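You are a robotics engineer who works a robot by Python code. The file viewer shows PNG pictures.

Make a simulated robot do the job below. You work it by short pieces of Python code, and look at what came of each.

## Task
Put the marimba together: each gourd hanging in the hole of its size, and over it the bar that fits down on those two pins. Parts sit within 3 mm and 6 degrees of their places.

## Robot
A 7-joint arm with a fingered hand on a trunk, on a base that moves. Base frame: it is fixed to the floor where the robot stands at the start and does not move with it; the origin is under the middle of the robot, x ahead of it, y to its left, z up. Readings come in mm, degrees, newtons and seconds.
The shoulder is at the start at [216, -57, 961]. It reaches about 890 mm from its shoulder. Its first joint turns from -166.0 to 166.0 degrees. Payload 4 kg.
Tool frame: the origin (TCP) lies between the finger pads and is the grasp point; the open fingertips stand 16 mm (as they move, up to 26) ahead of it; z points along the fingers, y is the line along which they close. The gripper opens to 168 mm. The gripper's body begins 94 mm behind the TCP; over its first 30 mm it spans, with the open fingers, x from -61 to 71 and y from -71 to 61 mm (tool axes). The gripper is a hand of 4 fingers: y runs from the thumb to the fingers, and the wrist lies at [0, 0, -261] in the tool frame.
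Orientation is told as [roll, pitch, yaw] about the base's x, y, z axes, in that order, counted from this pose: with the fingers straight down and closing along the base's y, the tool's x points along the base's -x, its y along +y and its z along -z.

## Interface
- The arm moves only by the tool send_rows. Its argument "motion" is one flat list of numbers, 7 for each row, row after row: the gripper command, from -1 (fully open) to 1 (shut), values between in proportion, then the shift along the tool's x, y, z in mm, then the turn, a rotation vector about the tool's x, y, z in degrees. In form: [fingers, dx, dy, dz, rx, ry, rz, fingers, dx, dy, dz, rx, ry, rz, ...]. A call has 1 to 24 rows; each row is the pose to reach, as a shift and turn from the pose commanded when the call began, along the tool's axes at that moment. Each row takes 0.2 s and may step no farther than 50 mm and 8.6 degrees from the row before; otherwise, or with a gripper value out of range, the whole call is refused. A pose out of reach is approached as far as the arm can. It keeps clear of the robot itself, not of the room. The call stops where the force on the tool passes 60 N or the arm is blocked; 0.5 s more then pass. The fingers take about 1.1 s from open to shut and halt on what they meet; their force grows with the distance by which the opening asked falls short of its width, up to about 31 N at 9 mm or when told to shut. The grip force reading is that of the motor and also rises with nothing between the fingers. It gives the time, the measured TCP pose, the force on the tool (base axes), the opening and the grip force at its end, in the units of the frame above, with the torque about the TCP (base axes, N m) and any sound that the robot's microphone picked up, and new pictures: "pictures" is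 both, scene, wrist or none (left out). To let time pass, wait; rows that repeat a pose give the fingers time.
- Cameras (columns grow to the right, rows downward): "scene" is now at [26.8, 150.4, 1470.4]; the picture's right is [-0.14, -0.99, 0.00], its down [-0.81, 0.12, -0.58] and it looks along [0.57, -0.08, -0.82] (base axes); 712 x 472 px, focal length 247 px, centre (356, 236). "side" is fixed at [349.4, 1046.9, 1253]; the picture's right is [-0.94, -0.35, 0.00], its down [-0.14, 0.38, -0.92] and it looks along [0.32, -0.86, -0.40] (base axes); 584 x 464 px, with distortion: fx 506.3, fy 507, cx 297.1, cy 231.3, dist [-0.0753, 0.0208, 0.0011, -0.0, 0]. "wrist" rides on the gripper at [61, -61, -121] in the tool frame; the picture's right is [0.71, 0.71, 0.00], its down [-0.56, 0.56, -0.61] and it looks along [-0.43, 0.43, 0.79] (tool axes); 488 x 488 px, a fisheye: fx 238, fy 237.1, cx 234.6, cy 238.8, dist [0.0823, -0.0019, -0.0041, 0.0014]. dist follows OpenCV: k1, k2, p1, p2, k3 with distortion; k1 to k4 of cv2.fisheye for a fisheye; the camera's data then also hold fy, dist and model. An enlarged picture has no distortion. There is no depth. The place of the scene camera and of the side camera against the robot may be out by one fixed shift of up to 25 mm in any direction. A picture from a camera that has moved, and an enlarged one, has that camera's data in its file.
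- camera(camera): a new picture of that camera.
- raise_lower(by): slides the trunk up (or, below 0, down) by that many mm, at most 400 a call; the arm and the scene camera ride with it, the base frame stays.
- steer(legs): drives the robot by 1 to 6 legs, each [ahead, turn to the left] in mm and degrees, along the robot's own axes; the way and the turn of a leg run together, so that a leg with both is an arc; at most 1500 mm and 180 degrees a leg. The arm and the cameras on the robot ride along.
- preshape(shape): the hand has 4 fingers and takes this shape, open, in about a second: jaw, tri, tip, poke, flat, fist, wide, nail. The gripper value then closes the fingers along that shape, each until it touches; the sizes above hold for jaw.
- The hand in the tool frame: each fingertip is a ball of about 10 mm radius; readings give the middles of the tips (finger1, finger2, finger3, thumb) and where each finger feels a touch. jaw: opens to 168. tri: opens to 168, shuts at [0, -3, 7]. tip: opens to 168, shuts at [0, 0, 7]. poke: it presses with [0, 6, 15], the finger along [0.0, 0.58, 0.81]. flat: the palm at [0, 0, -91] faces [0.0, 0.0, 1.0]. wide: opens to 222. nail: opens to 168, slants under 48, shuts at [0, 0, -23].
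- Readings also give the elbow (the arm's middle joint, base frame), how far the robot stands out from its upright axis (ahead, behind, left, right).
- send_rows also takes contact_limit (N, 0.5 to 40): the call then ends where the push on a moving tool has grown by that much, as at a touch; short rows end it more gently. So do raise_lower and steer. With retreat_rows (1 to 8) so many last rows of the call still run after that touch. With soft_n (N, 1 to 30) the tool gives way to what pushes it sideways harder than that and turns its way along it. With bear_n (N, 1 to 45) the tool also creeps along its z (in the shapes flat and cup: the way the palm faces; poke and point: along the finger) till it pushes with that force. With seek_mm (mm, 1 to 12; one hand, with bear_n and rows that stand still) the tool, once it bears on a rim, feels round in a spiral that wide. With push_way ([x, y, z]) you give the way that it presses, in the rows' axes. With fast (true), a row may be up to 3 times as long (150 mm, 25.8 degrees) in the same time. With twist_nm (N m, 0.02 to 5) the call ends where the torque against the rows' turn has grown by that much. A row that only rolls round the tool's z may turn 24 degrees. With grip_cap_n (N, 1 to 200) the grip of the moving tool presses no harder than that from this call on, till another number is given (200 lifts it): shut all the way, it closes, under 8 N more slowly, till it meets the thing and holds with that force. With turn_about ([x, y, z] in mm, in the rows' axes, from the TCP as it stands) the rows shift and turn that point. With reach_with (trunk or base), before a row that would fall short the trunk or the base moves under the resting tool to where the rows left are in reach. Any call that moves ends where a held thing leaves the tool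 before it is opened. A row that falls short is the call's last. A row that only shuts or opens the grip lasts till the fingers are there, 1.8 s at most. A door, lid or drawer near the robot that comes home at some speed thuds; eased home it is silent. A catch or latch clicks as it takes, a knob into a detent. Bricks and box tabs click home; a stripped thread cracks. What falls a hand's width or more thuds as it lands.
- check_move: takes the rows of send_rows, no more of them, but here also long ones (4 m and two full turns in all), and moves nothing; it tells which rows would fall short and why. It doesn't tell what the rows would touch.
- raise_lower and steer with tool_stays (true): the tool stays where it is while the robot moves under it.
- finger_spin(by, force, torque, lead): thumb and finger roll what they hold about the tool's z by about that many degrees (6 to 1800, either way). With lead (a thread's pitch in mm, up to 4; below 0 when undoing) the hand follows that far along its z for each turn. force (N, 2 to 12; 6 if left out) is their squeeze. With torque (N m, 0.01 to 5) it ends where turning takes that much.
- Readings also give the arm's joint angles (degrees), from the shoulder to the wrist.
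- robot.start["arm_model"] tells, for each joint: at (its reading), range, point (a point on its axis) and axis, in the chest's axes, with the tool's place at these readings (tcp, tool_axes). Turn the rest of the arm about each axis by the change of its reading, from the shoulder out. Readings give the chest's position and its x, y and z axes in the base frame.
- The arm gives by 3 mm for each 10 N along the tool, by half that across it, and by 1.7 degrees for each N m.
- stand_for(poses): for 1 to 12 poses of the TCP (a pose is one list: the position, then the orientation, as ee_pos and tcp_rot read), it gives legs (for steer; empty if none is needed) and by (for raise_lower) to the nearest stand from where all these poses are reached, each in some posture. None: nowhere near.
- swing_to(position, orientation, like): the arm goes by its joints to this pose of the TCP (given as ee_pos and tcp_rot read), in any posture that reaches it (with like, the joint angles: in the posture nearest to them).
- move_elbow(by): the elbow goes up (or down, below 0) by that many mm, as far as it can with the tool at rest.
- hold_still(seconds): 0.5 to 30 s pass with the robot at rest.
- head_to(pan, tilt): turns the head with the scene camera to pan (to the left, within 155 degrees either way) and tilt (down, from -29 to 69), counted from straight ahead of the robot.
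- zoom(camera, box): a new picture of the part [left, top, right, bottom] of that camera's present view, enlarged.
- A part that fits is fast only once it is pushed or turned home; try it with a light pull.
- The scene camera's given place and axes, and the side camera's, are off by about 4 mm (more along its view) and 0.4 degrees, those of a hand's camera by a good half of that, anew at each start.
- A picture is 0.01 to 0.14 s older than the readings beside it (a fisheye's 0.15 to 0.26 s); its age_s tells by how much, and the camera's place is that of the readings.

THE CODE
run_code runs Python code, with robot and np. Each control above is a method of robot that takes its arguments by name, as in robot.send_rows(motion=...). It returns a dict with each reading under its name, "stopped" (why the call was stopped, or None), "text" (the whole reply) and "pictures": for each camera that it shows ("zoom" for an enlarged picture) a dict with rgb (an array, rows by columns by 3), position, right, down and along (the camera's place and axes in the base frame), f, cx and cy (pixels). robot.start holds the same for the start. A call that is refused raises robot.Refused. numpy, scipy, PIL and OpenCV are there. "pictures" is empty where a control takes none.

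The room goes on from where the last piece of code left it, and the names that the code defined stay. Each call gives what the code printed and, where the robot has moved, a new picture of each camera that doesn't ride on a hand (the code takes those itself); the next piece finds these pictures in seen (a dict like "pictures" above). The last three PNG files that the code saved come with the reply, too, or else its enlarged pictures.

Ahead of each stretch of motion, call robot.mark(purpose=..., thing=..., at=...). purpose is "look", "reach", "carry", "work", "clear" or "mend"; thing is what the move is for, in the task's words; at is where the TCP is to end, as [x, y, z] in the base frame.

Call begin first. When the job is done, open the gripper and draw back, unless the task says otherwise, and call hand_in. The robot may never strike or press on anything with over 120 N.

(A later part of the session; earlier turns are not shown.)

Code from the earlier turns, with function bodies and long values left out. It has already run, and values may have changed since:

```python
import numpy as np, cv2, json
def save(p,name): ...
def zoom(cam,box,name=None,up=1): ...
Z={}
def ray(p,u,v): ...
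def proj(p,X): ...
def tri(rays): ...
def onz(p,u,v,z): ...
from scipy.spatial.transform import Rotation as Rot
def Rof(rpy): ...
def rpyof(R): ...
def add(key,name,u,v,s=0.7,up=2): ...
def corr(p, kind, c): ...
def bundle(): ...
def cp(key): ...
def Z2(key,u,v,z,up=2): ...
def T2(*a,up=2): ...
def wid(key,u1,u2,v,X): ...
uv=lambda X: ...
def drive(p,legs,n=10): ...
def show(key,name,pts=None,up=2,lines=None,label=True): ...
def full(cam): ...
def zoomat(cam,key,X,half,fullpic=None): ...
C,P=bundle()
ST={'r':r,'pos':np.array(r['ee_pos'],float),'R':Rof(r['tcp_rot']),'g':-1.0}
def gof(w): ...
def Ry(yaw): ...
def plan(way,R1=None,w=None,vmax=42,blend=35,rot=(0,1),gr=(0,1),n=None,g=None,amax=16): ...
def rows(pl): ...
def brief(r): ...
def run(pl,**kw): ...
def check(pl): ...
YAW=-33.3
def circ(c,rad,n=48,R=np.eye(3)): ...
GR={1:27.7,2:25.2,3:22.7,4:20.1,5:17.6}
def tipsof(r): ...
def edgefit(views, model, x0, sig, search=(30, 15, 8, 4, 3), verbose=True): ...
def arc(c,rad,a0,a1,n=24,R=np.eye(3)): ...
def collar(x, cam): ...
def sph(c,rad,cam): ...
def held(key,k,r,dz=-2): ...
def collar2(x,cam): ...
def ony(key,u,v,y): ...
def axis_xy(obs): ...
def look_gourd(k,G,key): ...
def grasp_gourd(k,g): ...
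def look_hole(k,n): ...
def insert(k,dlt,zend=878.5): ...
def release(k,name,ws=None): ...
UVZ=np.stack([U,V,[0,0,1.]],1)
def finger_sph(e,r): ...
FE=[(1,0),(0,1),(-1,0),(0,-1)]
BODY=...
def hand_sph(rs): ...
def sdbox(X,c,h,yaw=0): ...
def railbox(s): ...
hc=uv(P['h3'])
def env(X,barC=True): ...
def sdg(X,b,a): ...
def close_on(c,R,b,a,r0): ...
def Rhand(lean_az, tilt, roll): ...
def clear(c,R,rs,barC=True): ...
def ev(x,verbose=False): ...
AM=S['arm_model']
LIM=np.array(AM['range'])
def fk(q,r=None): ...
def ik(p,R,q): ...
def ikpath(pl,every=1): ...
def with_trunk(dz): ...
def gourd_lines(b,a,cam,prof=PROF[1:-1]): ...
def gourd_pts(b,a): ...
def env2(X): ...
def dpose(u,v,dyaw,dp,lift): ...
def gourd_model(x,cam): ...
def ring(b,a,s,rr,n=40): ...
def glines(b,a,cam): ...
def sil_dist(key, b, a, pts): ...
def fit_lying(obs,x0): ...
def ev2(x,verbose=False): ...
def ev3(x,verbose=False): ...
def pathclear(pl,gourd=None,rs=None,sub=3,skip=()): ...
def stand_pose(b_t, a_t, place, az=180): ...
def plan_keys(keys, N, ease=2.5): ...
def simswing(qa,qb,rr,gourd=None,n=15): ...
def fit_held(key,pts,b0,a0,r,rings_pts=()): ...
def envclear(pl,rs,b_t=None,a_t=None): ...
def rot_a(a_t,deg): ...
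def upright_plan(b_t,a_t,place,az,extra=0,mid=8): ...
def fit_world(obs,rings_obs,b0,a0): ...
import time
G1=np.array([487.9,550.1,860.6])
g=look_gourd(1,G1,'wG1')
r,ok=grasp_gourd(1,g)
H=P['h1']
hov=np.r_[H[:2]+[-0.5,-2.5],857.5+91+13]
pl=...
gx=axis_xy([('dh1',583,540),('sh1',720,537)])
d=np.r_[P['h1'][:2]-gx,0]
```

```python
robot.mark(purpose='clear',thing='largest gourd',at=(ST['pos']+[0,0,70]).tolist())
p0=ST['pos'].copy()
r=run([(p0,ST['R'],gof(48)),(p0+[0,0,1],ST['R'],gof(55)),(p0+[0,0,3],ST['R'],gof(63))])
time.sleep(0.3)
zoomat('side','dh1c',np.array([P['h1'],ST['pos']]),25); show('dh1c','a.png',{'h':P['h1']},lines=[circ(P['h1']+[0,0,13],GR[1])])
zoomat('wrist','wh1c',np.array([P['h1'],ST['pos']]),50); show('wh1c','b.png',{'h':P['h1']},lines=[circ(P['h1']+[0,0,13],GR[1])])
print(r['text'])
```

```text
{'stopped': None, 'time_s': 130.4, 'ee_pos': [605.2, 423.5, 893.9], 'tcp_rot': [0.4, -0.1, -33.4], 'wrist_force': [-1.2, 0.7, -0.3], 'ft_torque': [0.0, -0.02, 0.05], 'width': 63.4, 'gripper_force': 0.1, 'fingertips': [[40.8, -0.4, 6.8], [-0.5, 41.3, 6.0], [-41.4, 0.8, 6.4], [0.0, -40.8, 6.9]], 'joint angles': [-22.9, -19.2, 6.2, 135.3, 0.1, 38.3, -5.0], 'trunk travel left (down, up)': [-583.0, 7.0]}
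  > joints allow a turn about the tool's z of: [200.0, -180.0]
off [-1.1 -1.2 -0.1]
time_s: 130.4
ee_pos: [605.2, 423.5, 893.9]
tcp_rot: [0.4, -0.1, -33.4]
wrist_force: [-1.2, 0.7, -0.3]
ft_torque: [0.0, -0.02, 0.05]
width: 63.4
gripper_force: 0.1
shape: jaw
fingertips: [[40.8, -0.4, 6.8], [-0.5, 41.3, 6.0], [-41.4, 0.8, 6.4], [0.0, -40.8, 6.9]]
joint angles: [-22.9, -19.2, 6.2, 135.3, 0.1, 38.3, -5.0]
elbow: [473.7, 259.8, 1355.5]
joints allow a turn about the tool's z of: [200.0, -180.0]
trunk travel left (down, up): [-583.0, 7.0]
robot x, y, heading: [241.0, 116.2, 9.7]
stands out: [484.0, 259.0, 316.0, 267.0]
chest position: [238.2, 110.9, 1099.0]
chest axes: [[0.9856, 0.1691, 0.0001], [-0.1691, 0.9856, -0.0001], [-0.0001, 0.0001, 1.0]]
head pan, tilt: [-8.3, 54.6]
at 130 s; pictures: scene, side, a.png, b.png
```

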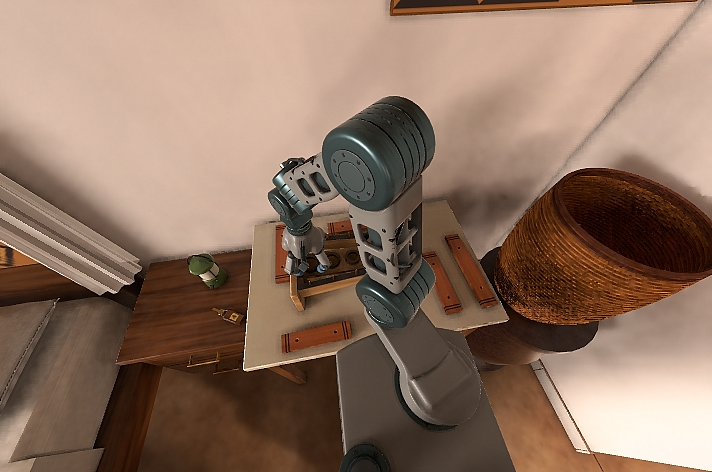

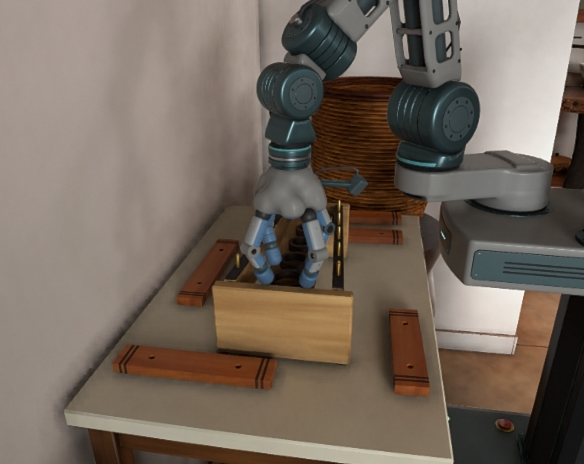

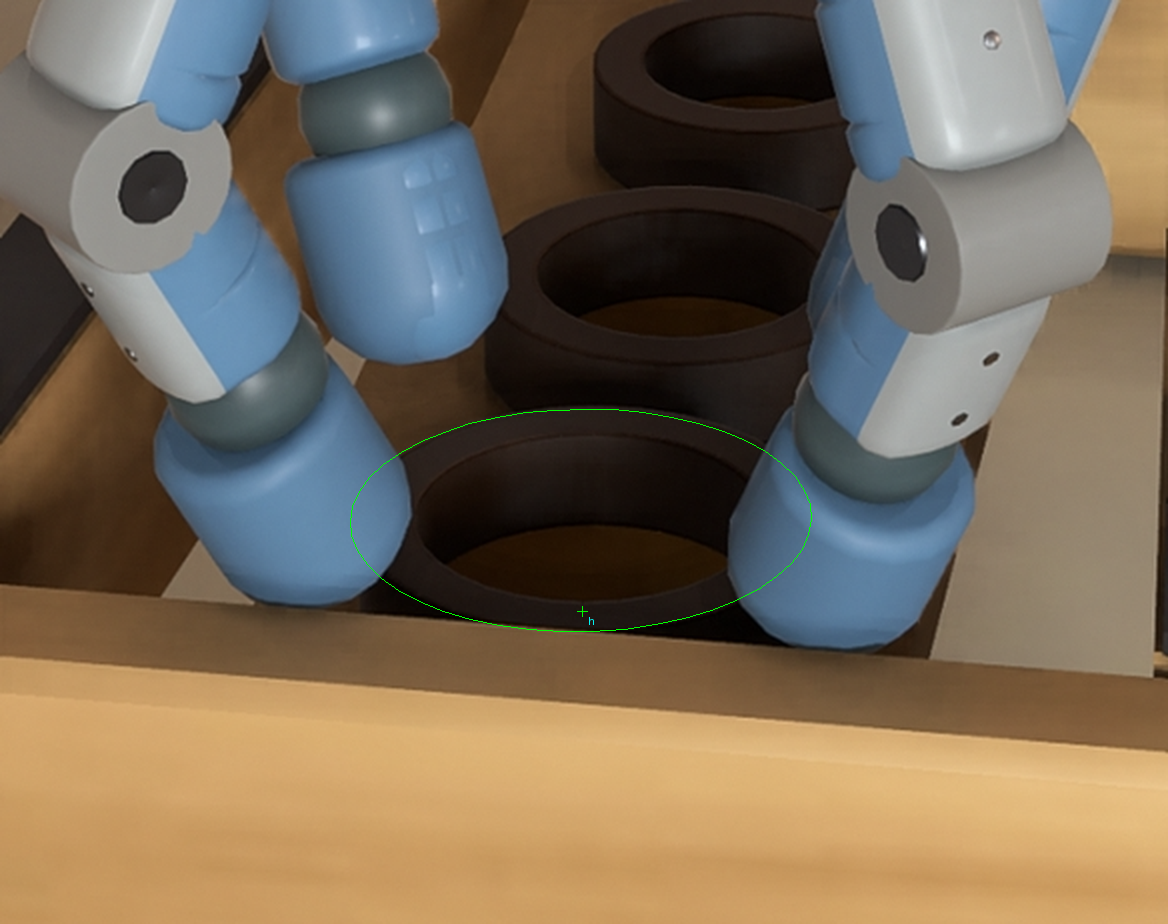

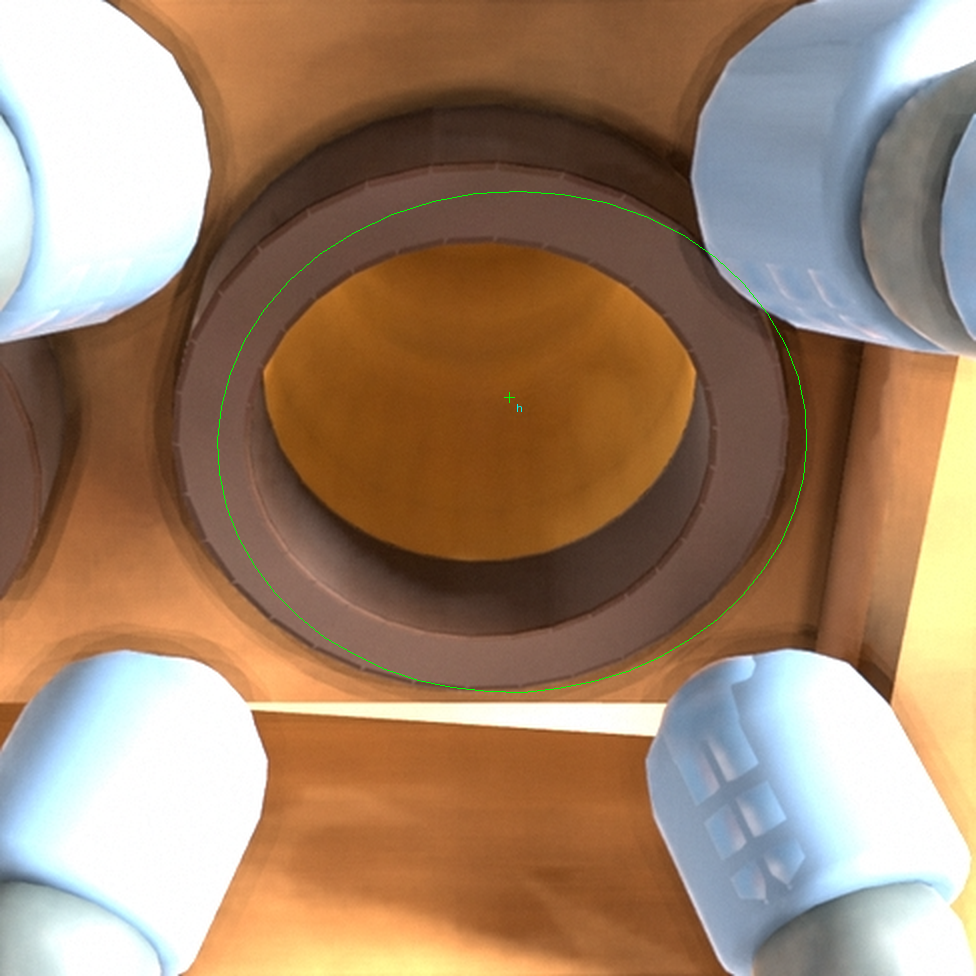

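```python
print(BODY, FE)
print({k:np.round(v,1).tolist() for k,v in P.items()})
BAR={'E':('En','Ef',277,1),'C':('Cl','Cr',258,2),'A':('An','Af',239,3),'D':('Dn','Df',219,4),'B':('Bl','Br',200,5)}
q0=ST['r']['joint angles']
for n,(a,b,L,k) in BAR.items():
    c=(P[a]+P[b])/2; ax=np.degrees(np.arctan2(*(P[b]-P[a])[[1,0]])); cp_=(P[f'pn{k}']+P[f'pf{k}'])/2
    print(n,np.round(c,1),np.round(uv(c),1),round(ax,1),'place',np.round(cp_,1),round(np.degrees(np.arctan2(*(P[f'pf{k}']-P[f'pn{k}'])[[1,0]])),2))
    for yaw in ([ax-45] if n in 'EAD' else [ax-45,ax+135]):
        q,e=ik(np.r_[c[:2],776],Ry(yaw),q0); print('   grasp',round(yaw,1),np.round(q),round(e,1))
    q,e=ik(np.r_[cp_[:2],900],Ry(YAW),q0); print('   place',np.round(q),round(e,1))
```

```text
[(array([  40.,    0., -110.]), 21), (array([  34.6,   20. , -110. ]), 21), (array([  20. ,   34.6, -110. ]), 21), (array([   0.,   40., -110.]), 21), (array([ -20. ,   34.6, -110. ]), 21), (array([ -34.6,   20. , -110. ]), 21), (array([ -40.,    0., -110.]), 21), (array([ -34.6,  -20. , -110. ]), 21), (array([ -20. ,  -34.6, -110. ]), 21), (array([  -0.,  -40., -110.]), 21), (array([  20. ,  -34.6, -110. ]), 21), (array([  34.6,  -20. , -110. ]), 21), (array([   0.,    0., -135.]), 42), (array([   0.,    0., -180.]), 31), (array([   0.,    0., -215.]), 40), (array([   0.,    0., -261.]), 60), (array([  66.,  -66., -128.]), 22), (array([  48.,  -48., -130.]), 10)] [(1, 0), (0, 1), (-1, 0), (0, -1)]
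{'Af': [771.0, 568.8, 773.9], 'Afl': [817.2, 602.9, 773.7], 'Afr': [827.7, 556.4, 773.6], 'An': [640.0, 540.6, 773.9], 'Anl': [582.9, 552.6, 773.8], 'Anl0': [583.7, 552.5, 757.6], 'Bfl': [417.8, 499.9, 773.5], 'Bfr': [465.2, 305.8, 773.7], 'Bl': [405.0, 451.2, 774.1], 'Bnl': [371.5, 488.6, 773.8], 'Bnl0': [371.0, 488.2, 757.8], 'Br': [431.7, 342.5, 773.8], 'Cfr': [888.4, 151.7, 773.7], 'Cl': [823.0, 345.0, 773.9], 'Cr': [853.3, 202.5, 773.9], 'Df': [668.1, 20.4, 773.7], 'Dfl': [709.0, 55.7, 773.8], 'Dfr': [720.5, 9.0, 773.8], 'Dn': [548.7, -9.8, 773.6], 'Dnl': [496.2, 1.9, 773.8], 'Dnl0': [495.9, 1.0, 757.4], 'Dnr': [507.5, -44.1, 773.8], 'Ef': [736.3, -82.6, 773.7], 'Efl': [789.0, -43.5, 773.9], 'Efr': [801.5, -89.9, 773.8], 'En': [585.6, -122.7, 773.6], 'Enl': [520.0, -114.2, 773.8], 'Enl0': [519.8, -116.3, 757.4], 'Enr': [532.0, -160.6, 774.0], 'G1': [487.9, 550.1, 860.6], 'G2': [861.5, 63.7, 853.4], 'G3': [931.5, -48.5, 846.4], 'G4': [813.7, 453.2, 836.7], 'G5': [389.6, 539.9, 828.5], 'h1': [606.6, 428.8, 857.6], 'h2': [619.9, 364.1, 857.4], 'h3': [633.5, 299.3, 857.4], 'h4': [647.0, 234.4, 857.5], 'h5': [660.5, 169.5, 857.6], 'pf1': [682.7, 444.1, 905.9], 'pf2': [690.8, 378.7, 906.0], 'pf3': [698.9, 312.9, 906.0], 'pf4': [707.1, 247.1, 906.0], 'pf5': [715.2, 181.2, 906.1], 'pn1': [530.0, 412.9, 906.0], 'pn2': [548.8, 349.1, 906.0], 'pn3': [567.4, 285.7, 906.0], 'pn4': [586.3, 222.2, 906.0], 'pn5': [605.3, 158.4, 905.9], 'tip0': [354.8, -88.7, 1117.7], 'tip1': [448.7, 6.4, 1117.7], 'tip2': [543.0, -88.3, 1116.8], 'tip3': [448.7, -182.3, 1117.9], 'tipb0': [568.0, 77.4, 1116.1], 'tipb1': [644.3, 185.5, 1116.1], 'tipb2': [752.6, 108.6, 1115.7], 'tipb3': [676.2, 1.3, 1116.5]}
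E [ 661.  -102.6  773.7] [ 628.3 -229.5  773.7] 14.9 place [606.4 428.5 906. ] 11.54
   grasp -30.1 [-61.  76.  65. 147.   0. -32. -21.] 0.0
   place [-21. -86.  46. 147.   0. -13. 103.] 0.0
C [838.2 273.8 773.9] [875.4 105.2 773.9] -78.0 place [619.8 363.9 906. ] 11.76
   grasp -123.0 [-55.   1.  68. 140.   0. -28. 139.] 0.0
   grasp 57.0 [-30. -33.  70. 136.   0. -27. -31.] 0.0
   place [ -3. -98.  46. 147.   0. -13.  97.] 0.0
A [705.5 554.7 773.9] [800.1 406.6 773.9] 12.2 place [633.2 299.3 906. ] 11.69
   grasp -32.8 [-67. -25.  74. 128.   0. -22.  87.] 0.0
   place [  13. -107.   46.  147.    0.  -13.   89.] 0.0
D [608.4   5.3 773.6] [ 597.8 -113.4  773.6] 14.2 place [646.7 234.6 906. ] 11.67
   grasp -30.8 [  77. -124.   65.  147.    0.  -32.   40.] 0.1
   place [  27. -111.   46.  147.    0.  -13.   80.] 0.0
B [418.3 396.9 773.9] [487.7 307.7 773.9] -76.2 place [660.2 169.8 906. ] 11.72
   grasp -121.2 [-164.   91.   67.  147.    0.  -20.  157.] 53.2
   grasp 58.8 [   2. -134.   65.  147.    0.  -32.   36.] 0.0
   place [  38. -112.   46.  147.    0.  -13.   70.] 0.0
at 130 s; pictures: none, as the robot has not moved
```

```python
print(AM.keys()); q0=np.array(AM['at'],float)
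qn=ST['r']['joint angles']; print(fk(qn)[0],ST['r']['ee_pos'], np.round(fk(qn)[2]))
for n,(a,b,L,k) in BAR.items():
    c=(P[a]+P[b])/2; ax=np.degrees(np.arctan2(*(P[b]-P[a])[[1,0]])); cp_=(P[f'pn{k}']+P[f'pf{k}'])/2
    print(n,np.round(c,1))
    for yaw in ([ax-45] if n in 'EAD' else [ax-45,ax+135]):
        q,e=ik(np.r_[c[:2],776],Ry(yaw),qn); print('   grasp',round(yaw,1),np.round(q),round(e,1))
    q,e=ik(np.r_[cp_[:2],900],Ry(YAW),qn); print('   place',np.round(q),round(e,1))
print(LIM)
Z['sb']=zoom('scene',[250,280,430,400]); show('sb','a.png',{k:P[k] for k in ['Bl','Br','Bfr','Bfl','Bnl']})
Z['db']=zoom('side',[370,150,584,400]); show('db','b.png',{k:P[k] for k in ['Bl','Br','Bfr','Bfl','Bnl']})
```

```text
dict_keys(['at', 'range', 'point', 'axis', 'slides', 'tcp', 'tool_axes'])
[605.3 423.7 893.5] [605.2, 423.5, 893.9] [[ 297.  121.  939.]
 [ 437.  211. 1019.]
 [ 437.  211. 1099.]
 [ 477.  261. 1356.]
 [ 575.  387. 1213.]
 [ 604.  423. 1154.]
 [ 605.  423. 1084.]]
E [ 661.  -102.6  773.7]
   grasp -30.1 [ 47.  -9.  30. 137.   0.  13. -88.] 0.0
   place [-23. -19.   6. 134.  -0.  40.  -5.] 0.0
C [838.2 273.8 773.9]
   grasp -123.0 [ -9.   4.  45. 102.  -0.  33.  48.] 0.0
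   grasp 57.0 [   8.  -20.   46.  100.   -0.   34. -126.] 0.0
   place [-16. -19.  -0. 141.  -0.  39. -12.] 0.0
A [705.5 554.7 773.9]
   grasp -32.8 [-28. -13.  51.  91.  -0.  39.  -7.] 0.0
   place [ -7. -19.  -5. 147.  -0.  38. -21.] 0.0
D [608.4   5.3 773.6]
   grasp -30.8 [  -5.   61.   27.  147.    0.    6. -105.] 0.1
   place [ 11. -34.  -5. 147.  -0.  38. -24.] 0.0
B [418.3 396.9 773.9]
   grasp -121.2 [-101.   77.   27.  147.   -0.    6.   65.] 0.1
   grasp 58.8 [-12. -77.  27. 147.  -0.   6. -50.] 0.0
   place [ 22. -35.  -5. 147.  -0.  38. -34.] 0.0
[[-164.  164.]
 [-135.  135.]
 [ -84.  118.]
 [   2.  147.]
 [ -84.   84.]
 [-115.  115.]
 [-172.  172.]]
at 130 s; pictures: a.png, b.png
```

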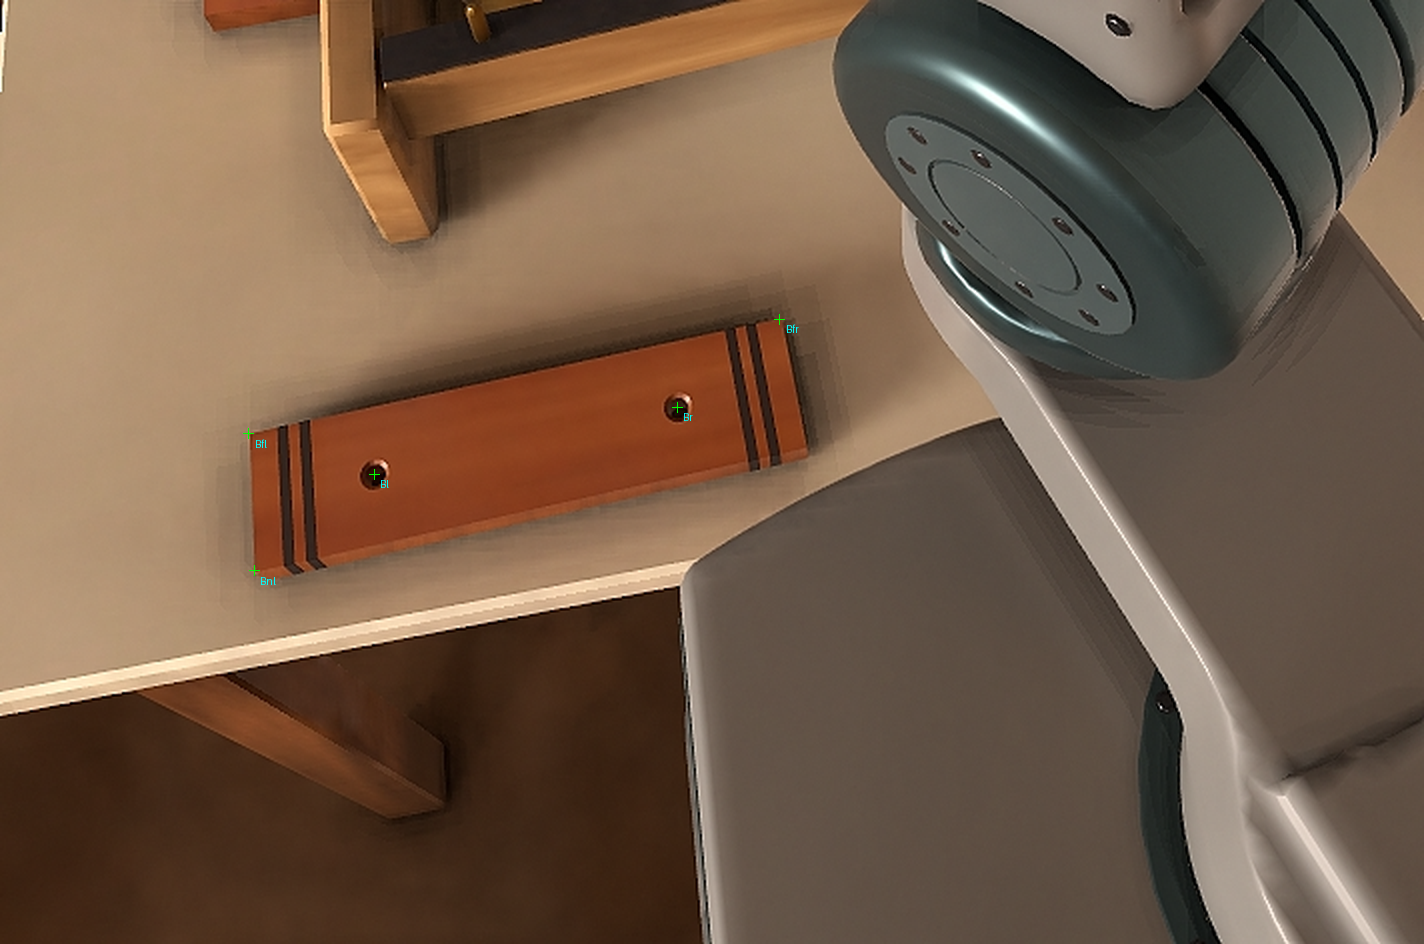

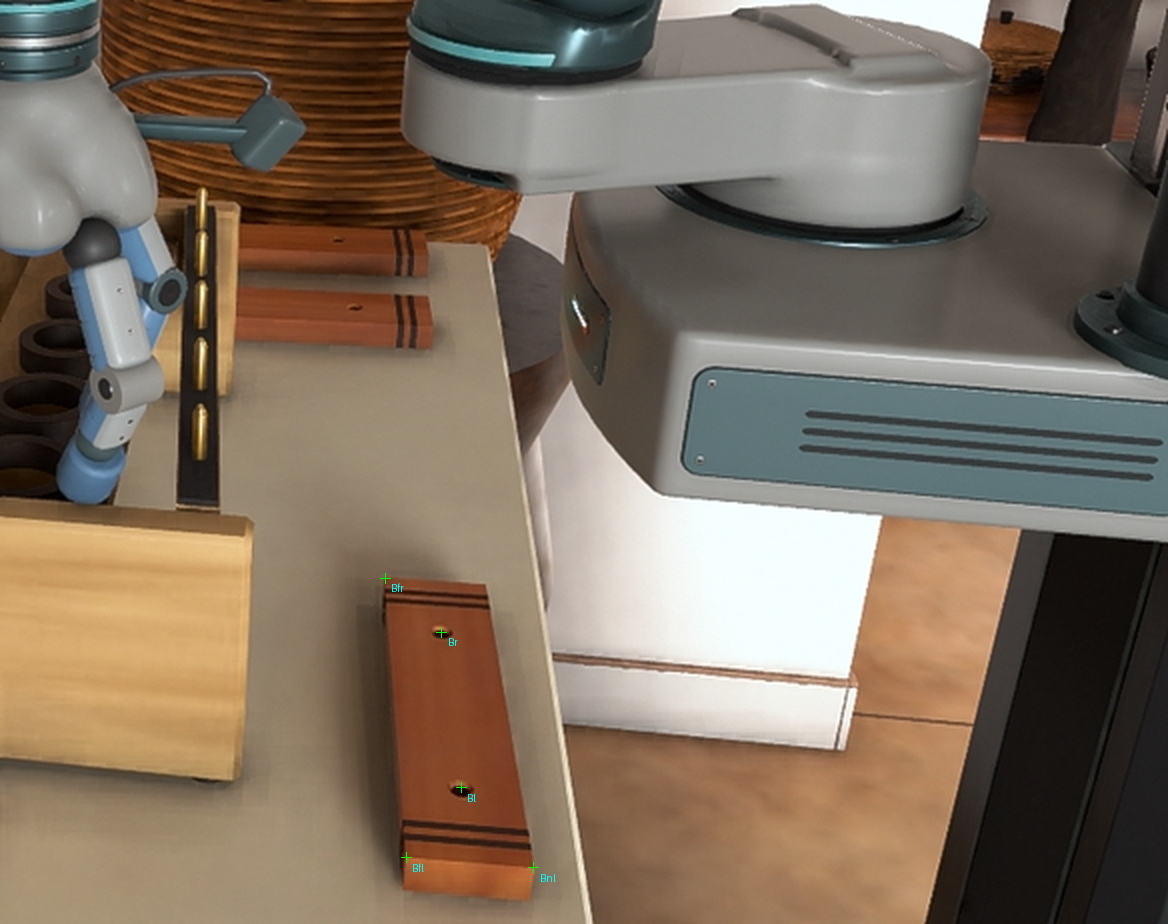

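```python
cA=(P['An']+P['Af'])/2; aA=(P['Af']-P['An']); aA[2]=0; aA/=np.linalg.norm(aA)
for off in (35,40,45,50,55):
    out=[]
    for z in (776,800,830,860):
        Pp,s=hand_sph([55]*4); X=(np.r_[(cA+off*aA)[:2],z]+Pp@Ry(-32.8).T)@UVZ
        out.append({k:round(float((v-s).min()),1) for k,v in env2(X).items() if (v-s).min()<25 and k!='table'})
    print(off,out)
Z['sb']=zoom('side',[90,260,370,410]); 
eb=[UVZ@np.array([hc[0]-1.5+su*102,359,z]) for su,z in [(-1,758),(-1,878),(1,878),(1,758)]]
Z['db']=Z['sb']; show('db','b.png',{k:P[k] for k in ['An','Af','Afl','Afr','Anl']},lines=[np.array(eb)])
```

```text
35 [{'endL': -13.1, 'railf': 4.7}, {'endL': -13.1, 'railf': 4.6}, {'endL': -13.1, 'railf': 4.6}, {'endL': -0.2, 'railf': 16.5}]
40 [{'endL': -8.1, 'railf': 8.7}, {'endL': -8.1, 'railf': 8.6}, {'endL': -8.1, 'railf': 8.6}, {'endL': 3.7, 'railf': 20.0}]
45 [{'endL': -3.1, 'railf': 13.0}, {'endL': -3.1, 'railf': 13.0}, {'endL': -3.1, 'railf': 13.0}, {'endL': 8.1, 'railf': 23.1}]
50 [{'endL': 1.9, 'railf': 17.5}, {'endL': 1.9, 'railf': 17.5}, {'endL': 1.9, 'railf': 17.5}, {'endL': 12.7}]
55 [{'endL': 6.9, 'railf': 22.2}, {'endL': 6.9, 'railf': 22.2}, {'endL': 6.9, 'railf': 22.2}, {'endL': 17.4}]
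at 130 s; pictures: b.png
```

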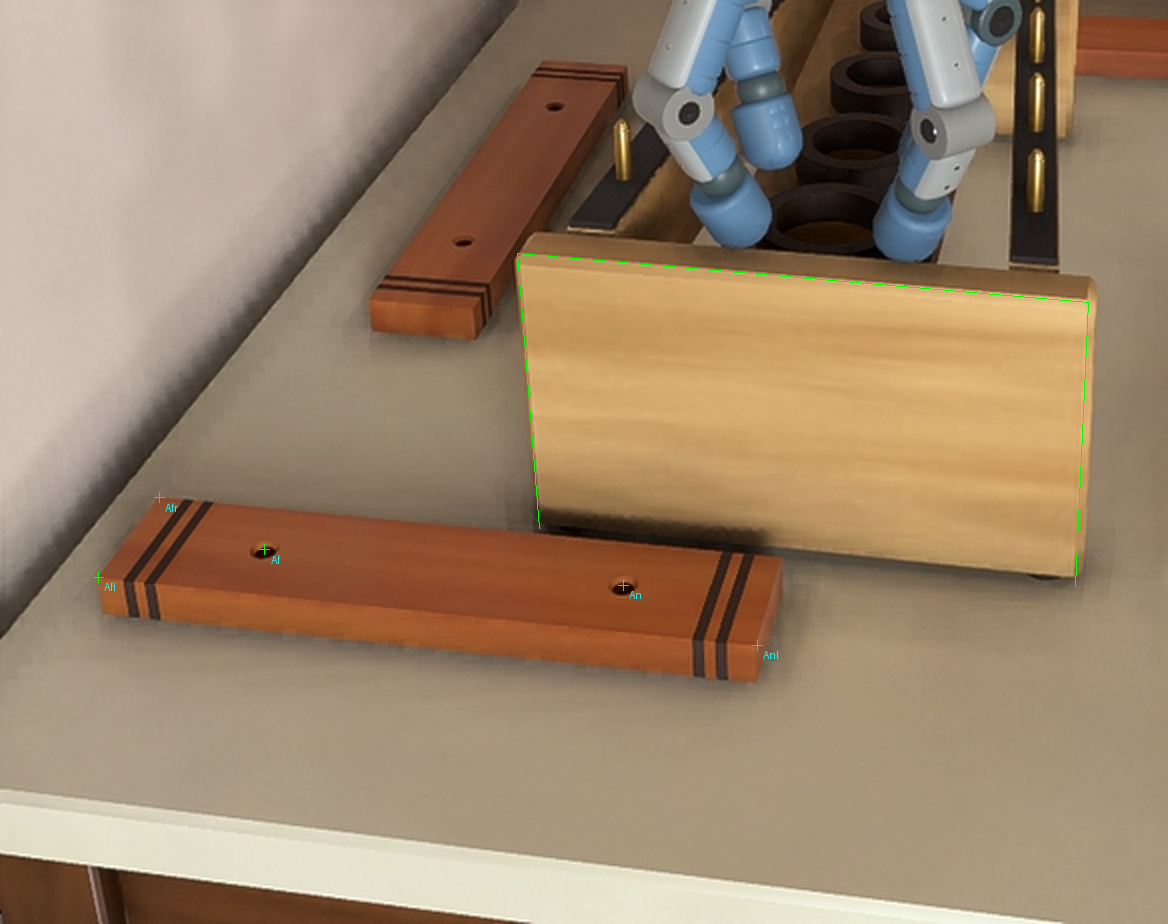

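```python
def barinfo(n):
    a,b,L,k=BAR[n]; c=(P[a]+P[b])/2; ax=np.degrees(np.arctan2(*(P[b]-P[a])[[1,0]])); return c,ax,L,np.linalg.norm(P[b]-P[a])
def bar_lines(c,R,L,sp,W=47.5,rh=5.5,ends=True,n=30):
    # R: columns = along, across, up
    t=np.linspace(-L/2+3,L/2-3,n); s=np.linspace(-W/2+3,W/2-3,8)
    out=[np.stack([t,0*t+sg*W/2,0*t],1) for sg in (1,-1)]
    if ends: out+=[np.stack([0*s+sg*L/2,s,0*s],1) for sg in (1,-1)]
    out+=[circ([sg*sp/2,0,0],rh,24) for sg in (1,-1)]
    return [c+l@R.T for l in out]
def Rb(yaw,pitch=0,roll=0): return Rot.from_euler('ZYX',[yaw,pitch,roll],degrees=True).as_matrix()
cE,axE,LE,spE=barinfo('E'); print(cE,axE,spE)
p0=ST['pos']; hov=np.r_[cE[:2]+[-.5,-1],814]
pl=plan([np.r_[p0[:2],965],np.r_[cE[:2]+[-3,25],965],hov],Ry(axE-45),w=92,blend=[35,95],gr=(0.15,0.8),vmax=46)
check(pl); pathclear(pl)
qq=ST['r']['joint angles']
for p,R,g in pl:
    qq,e=ik(p,R,qq); print(np.round(uv(p)),np.round(qq),round(e,1))
```

```text
[ 661.  -102.6  773.7] 14.915228411964067 155.95053875113382
19 rows every row is in reach
fingertips at the last pose, as now bent (base frame): [[625.0, -84.0, 806.0], [681.0, -69.0, 806.0], [696.0, -125.0, 805.0], [640.0, -140.0, 805.0]]
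{'table': (39.3, 18), 'endL': (4.3, 0), 'railf': (25.1, 0), 'railn': (23.7, 0), 'shelf': (22.5, 0), 'pins': (23.6, 0), 'barE': (26.8, 18)}
[677. 298. 903.] [-23. -19.   5. 134.  -0.  41.  -5.] 0.0
[677. 298. 927.] [-23. -19.   1. 133.  -0.  46.  -5.] 0.0
[676. 283. 961.] [-21. -19.  -5. 132.  -0.  53.  -7.] 0.0
[672. 241. 965.] [-17. -20. -11. 137.  -0.  54. -11.] 0.0
[668. 197. 965.] [-11. -20. -16. 141.  -0.  55. -16.] 0.0
[664. 154. 965.] [ -5. -20. -20. 144.  -0.  56. -22.] 0.0
[660. 111. 965.] [  1. -20. -23. 147.  -0.  56. -29.] 0.0
[656.  68. 965.] [ 14. -31. -23. 147.  -0.  56. -31.] 0.0
[652.  24. 965.] [ 22. -33. -23. 147.  -0.  56. -38.] 0.0
[648. -19. 965.] [ 29. -32. -23. 146.  -0.  56. -46.] 0.0
[644. -62. 965.] [ 36. -31. -21. 145.  -0.  56. -54.] 0.0
[ 640. -105.  965.] [ 42. -30. -18. 142.  -0.  55. -62.] 0.0
[ 636. -148.  961.] [ 48. -28. -13. 139.  -0.  54. -69.] 0.0
[ 632. -187.  944.] [ 52. -26.  -7. 137.  -0.  49. -76.] 0.0
[ 629. -212.  909.] [ 55. -25.   2. 137.  -0.  41. -79.] 0.0
[ 629. -221.  868.] [ 55. -24.  10. 138.  -0.  32. -81.] 0.0
[ 628. -226.  838.] [ 56. -24.  17. 137.  -0.  26. -82.] 0.0
[ 628. -229.  820.] [ 56. -24.  21. 137.  -0.  22. -82.] 0.0
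[ 628. -230.  814.] [ 56. -24.  22. 137.  -0.  21. -83.] 0.0
at 130 s; pictures: scene, side
```

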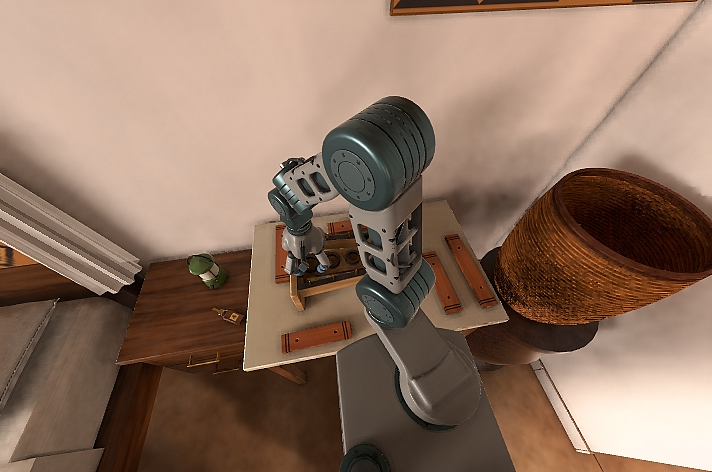

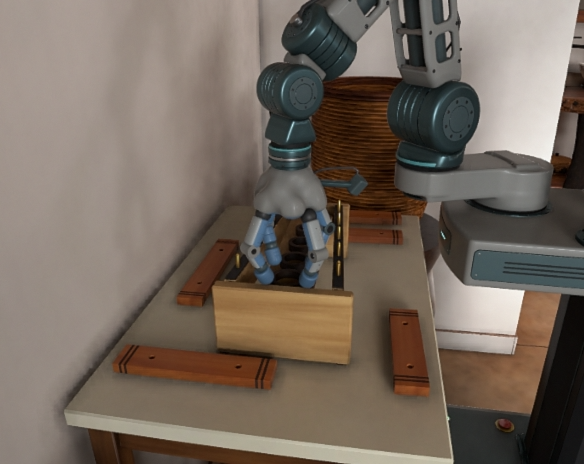

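```python
def B_(u,v,z): return UVZ@np.array([u,v,z],float)
pl=plan([np.r_[p0[:2],965],B_(712,30,965),B_(632,-215,955),hov],Ry(axE-45),w=92,blend=[35,150,80],gr=(0.15,0.8),vmax=46)
pathclear(pl)
robot.mark(purpose='reach',thing='longest bar',at=[float(cE[0]),float(cE[1]),776.])
r=run(pl); time.sleep(0.3)
Z['wE']=full('wrist')
show('wE','a.png',{},lines=bar_lines(cE,Rb(axE),LE,spE))
zoomat('wrist','wE2',np.array([P['En'],cE,P['Enl'],P['Enr']]),25); show('wE2','b.png',{},lines=bar_lines(cE,Rb(axE),LE,spE))
```

```text
{'table': (39.3, 18), 'endL': (4.3, 0), 'railf': (25.1, 0), 'railn': (23.7, 0), 'shelf': (22.6, 0), 'pins': (23.6, 0), 'barE': (26.8, 18)}
{'stopped': None, 'time_s': 134.7, 'ee_pos': [660.2, -102.8, 813.2], 'tcp_rot': [0.2, -0.1, -30.1], 'wrist_force': [-0.2, -0.9, 0.0], 'ft_torque': [0.04, -0.01, 0.0], 'width': 91.0, 'gripper_force': 0.1, 'fingertips': [[54.6, -0.1, 6.3], [-0.4, 54.5, 6.1], [-55.4, 0.0, 7.4], [-0.2, -54.8, 6.7]], 'joint angles': [48.5, -11.2, 21.4, 138.2, -0.2, 20.3, -87.3], 'trunk travel left (down, up)': [-583.0, 7.0]}
  > joints allow a turn about the tool's z of: [280.0, -90.0]
off [-0.3  0.8 -0.8]
at 135 s; pictures: scene, side, a.png, b.png
```

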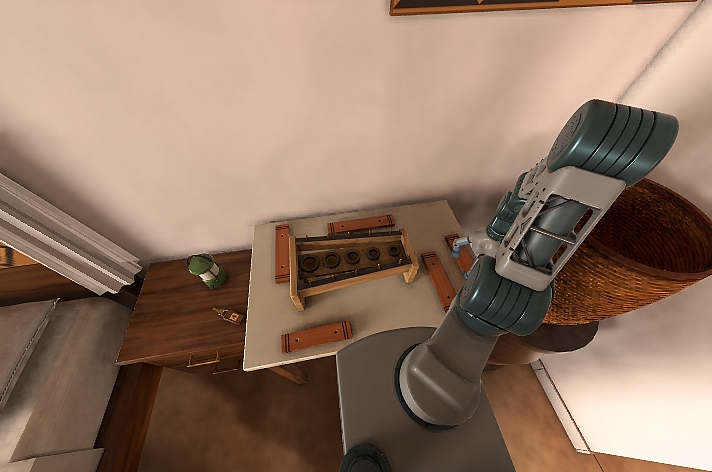

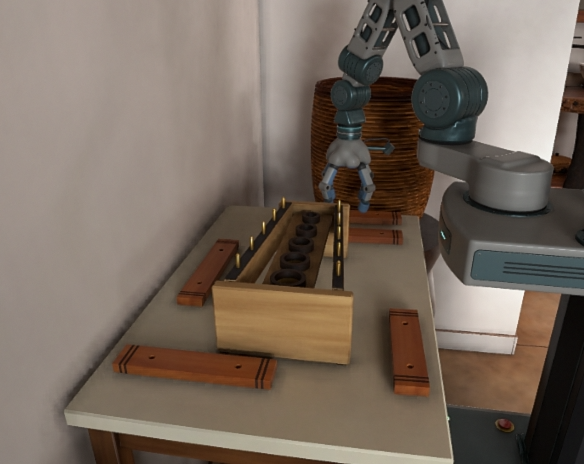

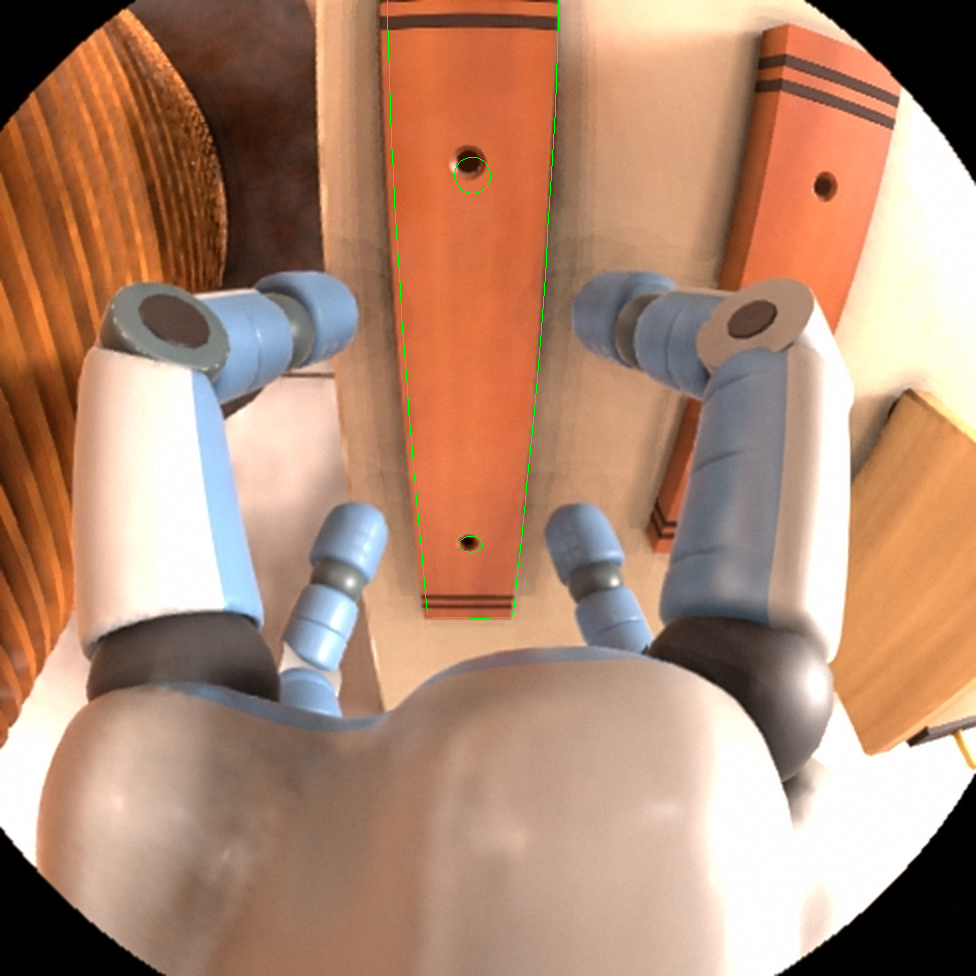

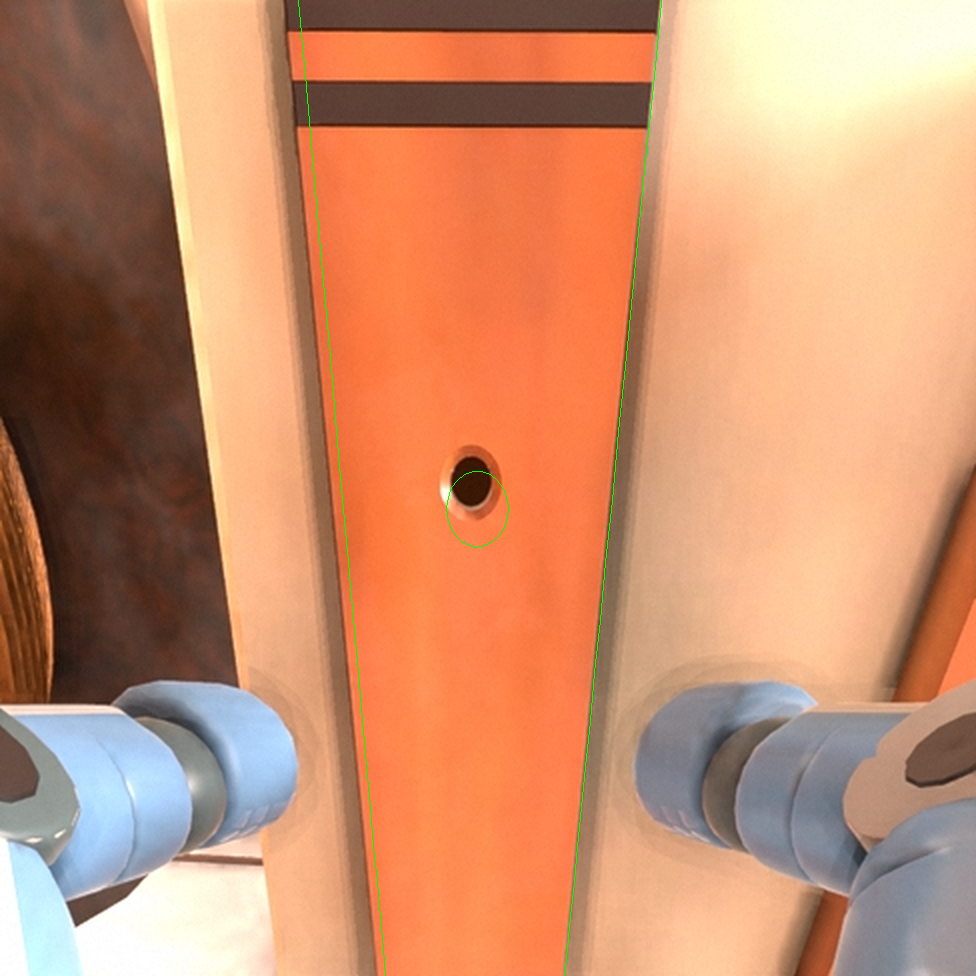

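```python
pp={k:P[k] for k in P if k[:2] in('pf','pn')}
zoomat('scene','sF',np.array(list(pp.values())),12); show('sF','a.png',pp,lines=[circ(P[f'h{k}']+[0,0,13],GR[k]) for k in range(1,6)],label=False)
zoomat('side','dF',np.array(list(pp.values())+[P['h1']]),12); show('dF','b.png',pp,lines=[circ(P[f'h{k}']+[0,0,13],GR[k]) for k in range(1,6)],label=False)
def barmodel(L,sp):
    def m(x,cam): return bar_lines(x[:3],Rb(x[3],x[4],x[5]),L,sp,W=x[6],rh=x[7],ends=False)
    return m
x=edgefit(['wE2'],barmodel(LE,spE),np.r_[cE,axE,0,0,47.5,5.4],[8,8,5,3,.01,.01,.02,.5],search=(18,10,6,4,3))
show('wE2','c.png',{},lines=barmodel(LE,spE)(x,None)); print(x[:3]-cE, x[:3]-r['ee_pos'])
```

```text
fit [657.25, -104.96, 778.03, 14.85, 0.0, 0.0, 47.5, 3.33] n 64 med 0.23
[-3.7 -2.3  4.4] [ -3.   -2.2 -35.2]
at 135 s; pictures: a.png, b.png, c.png
```

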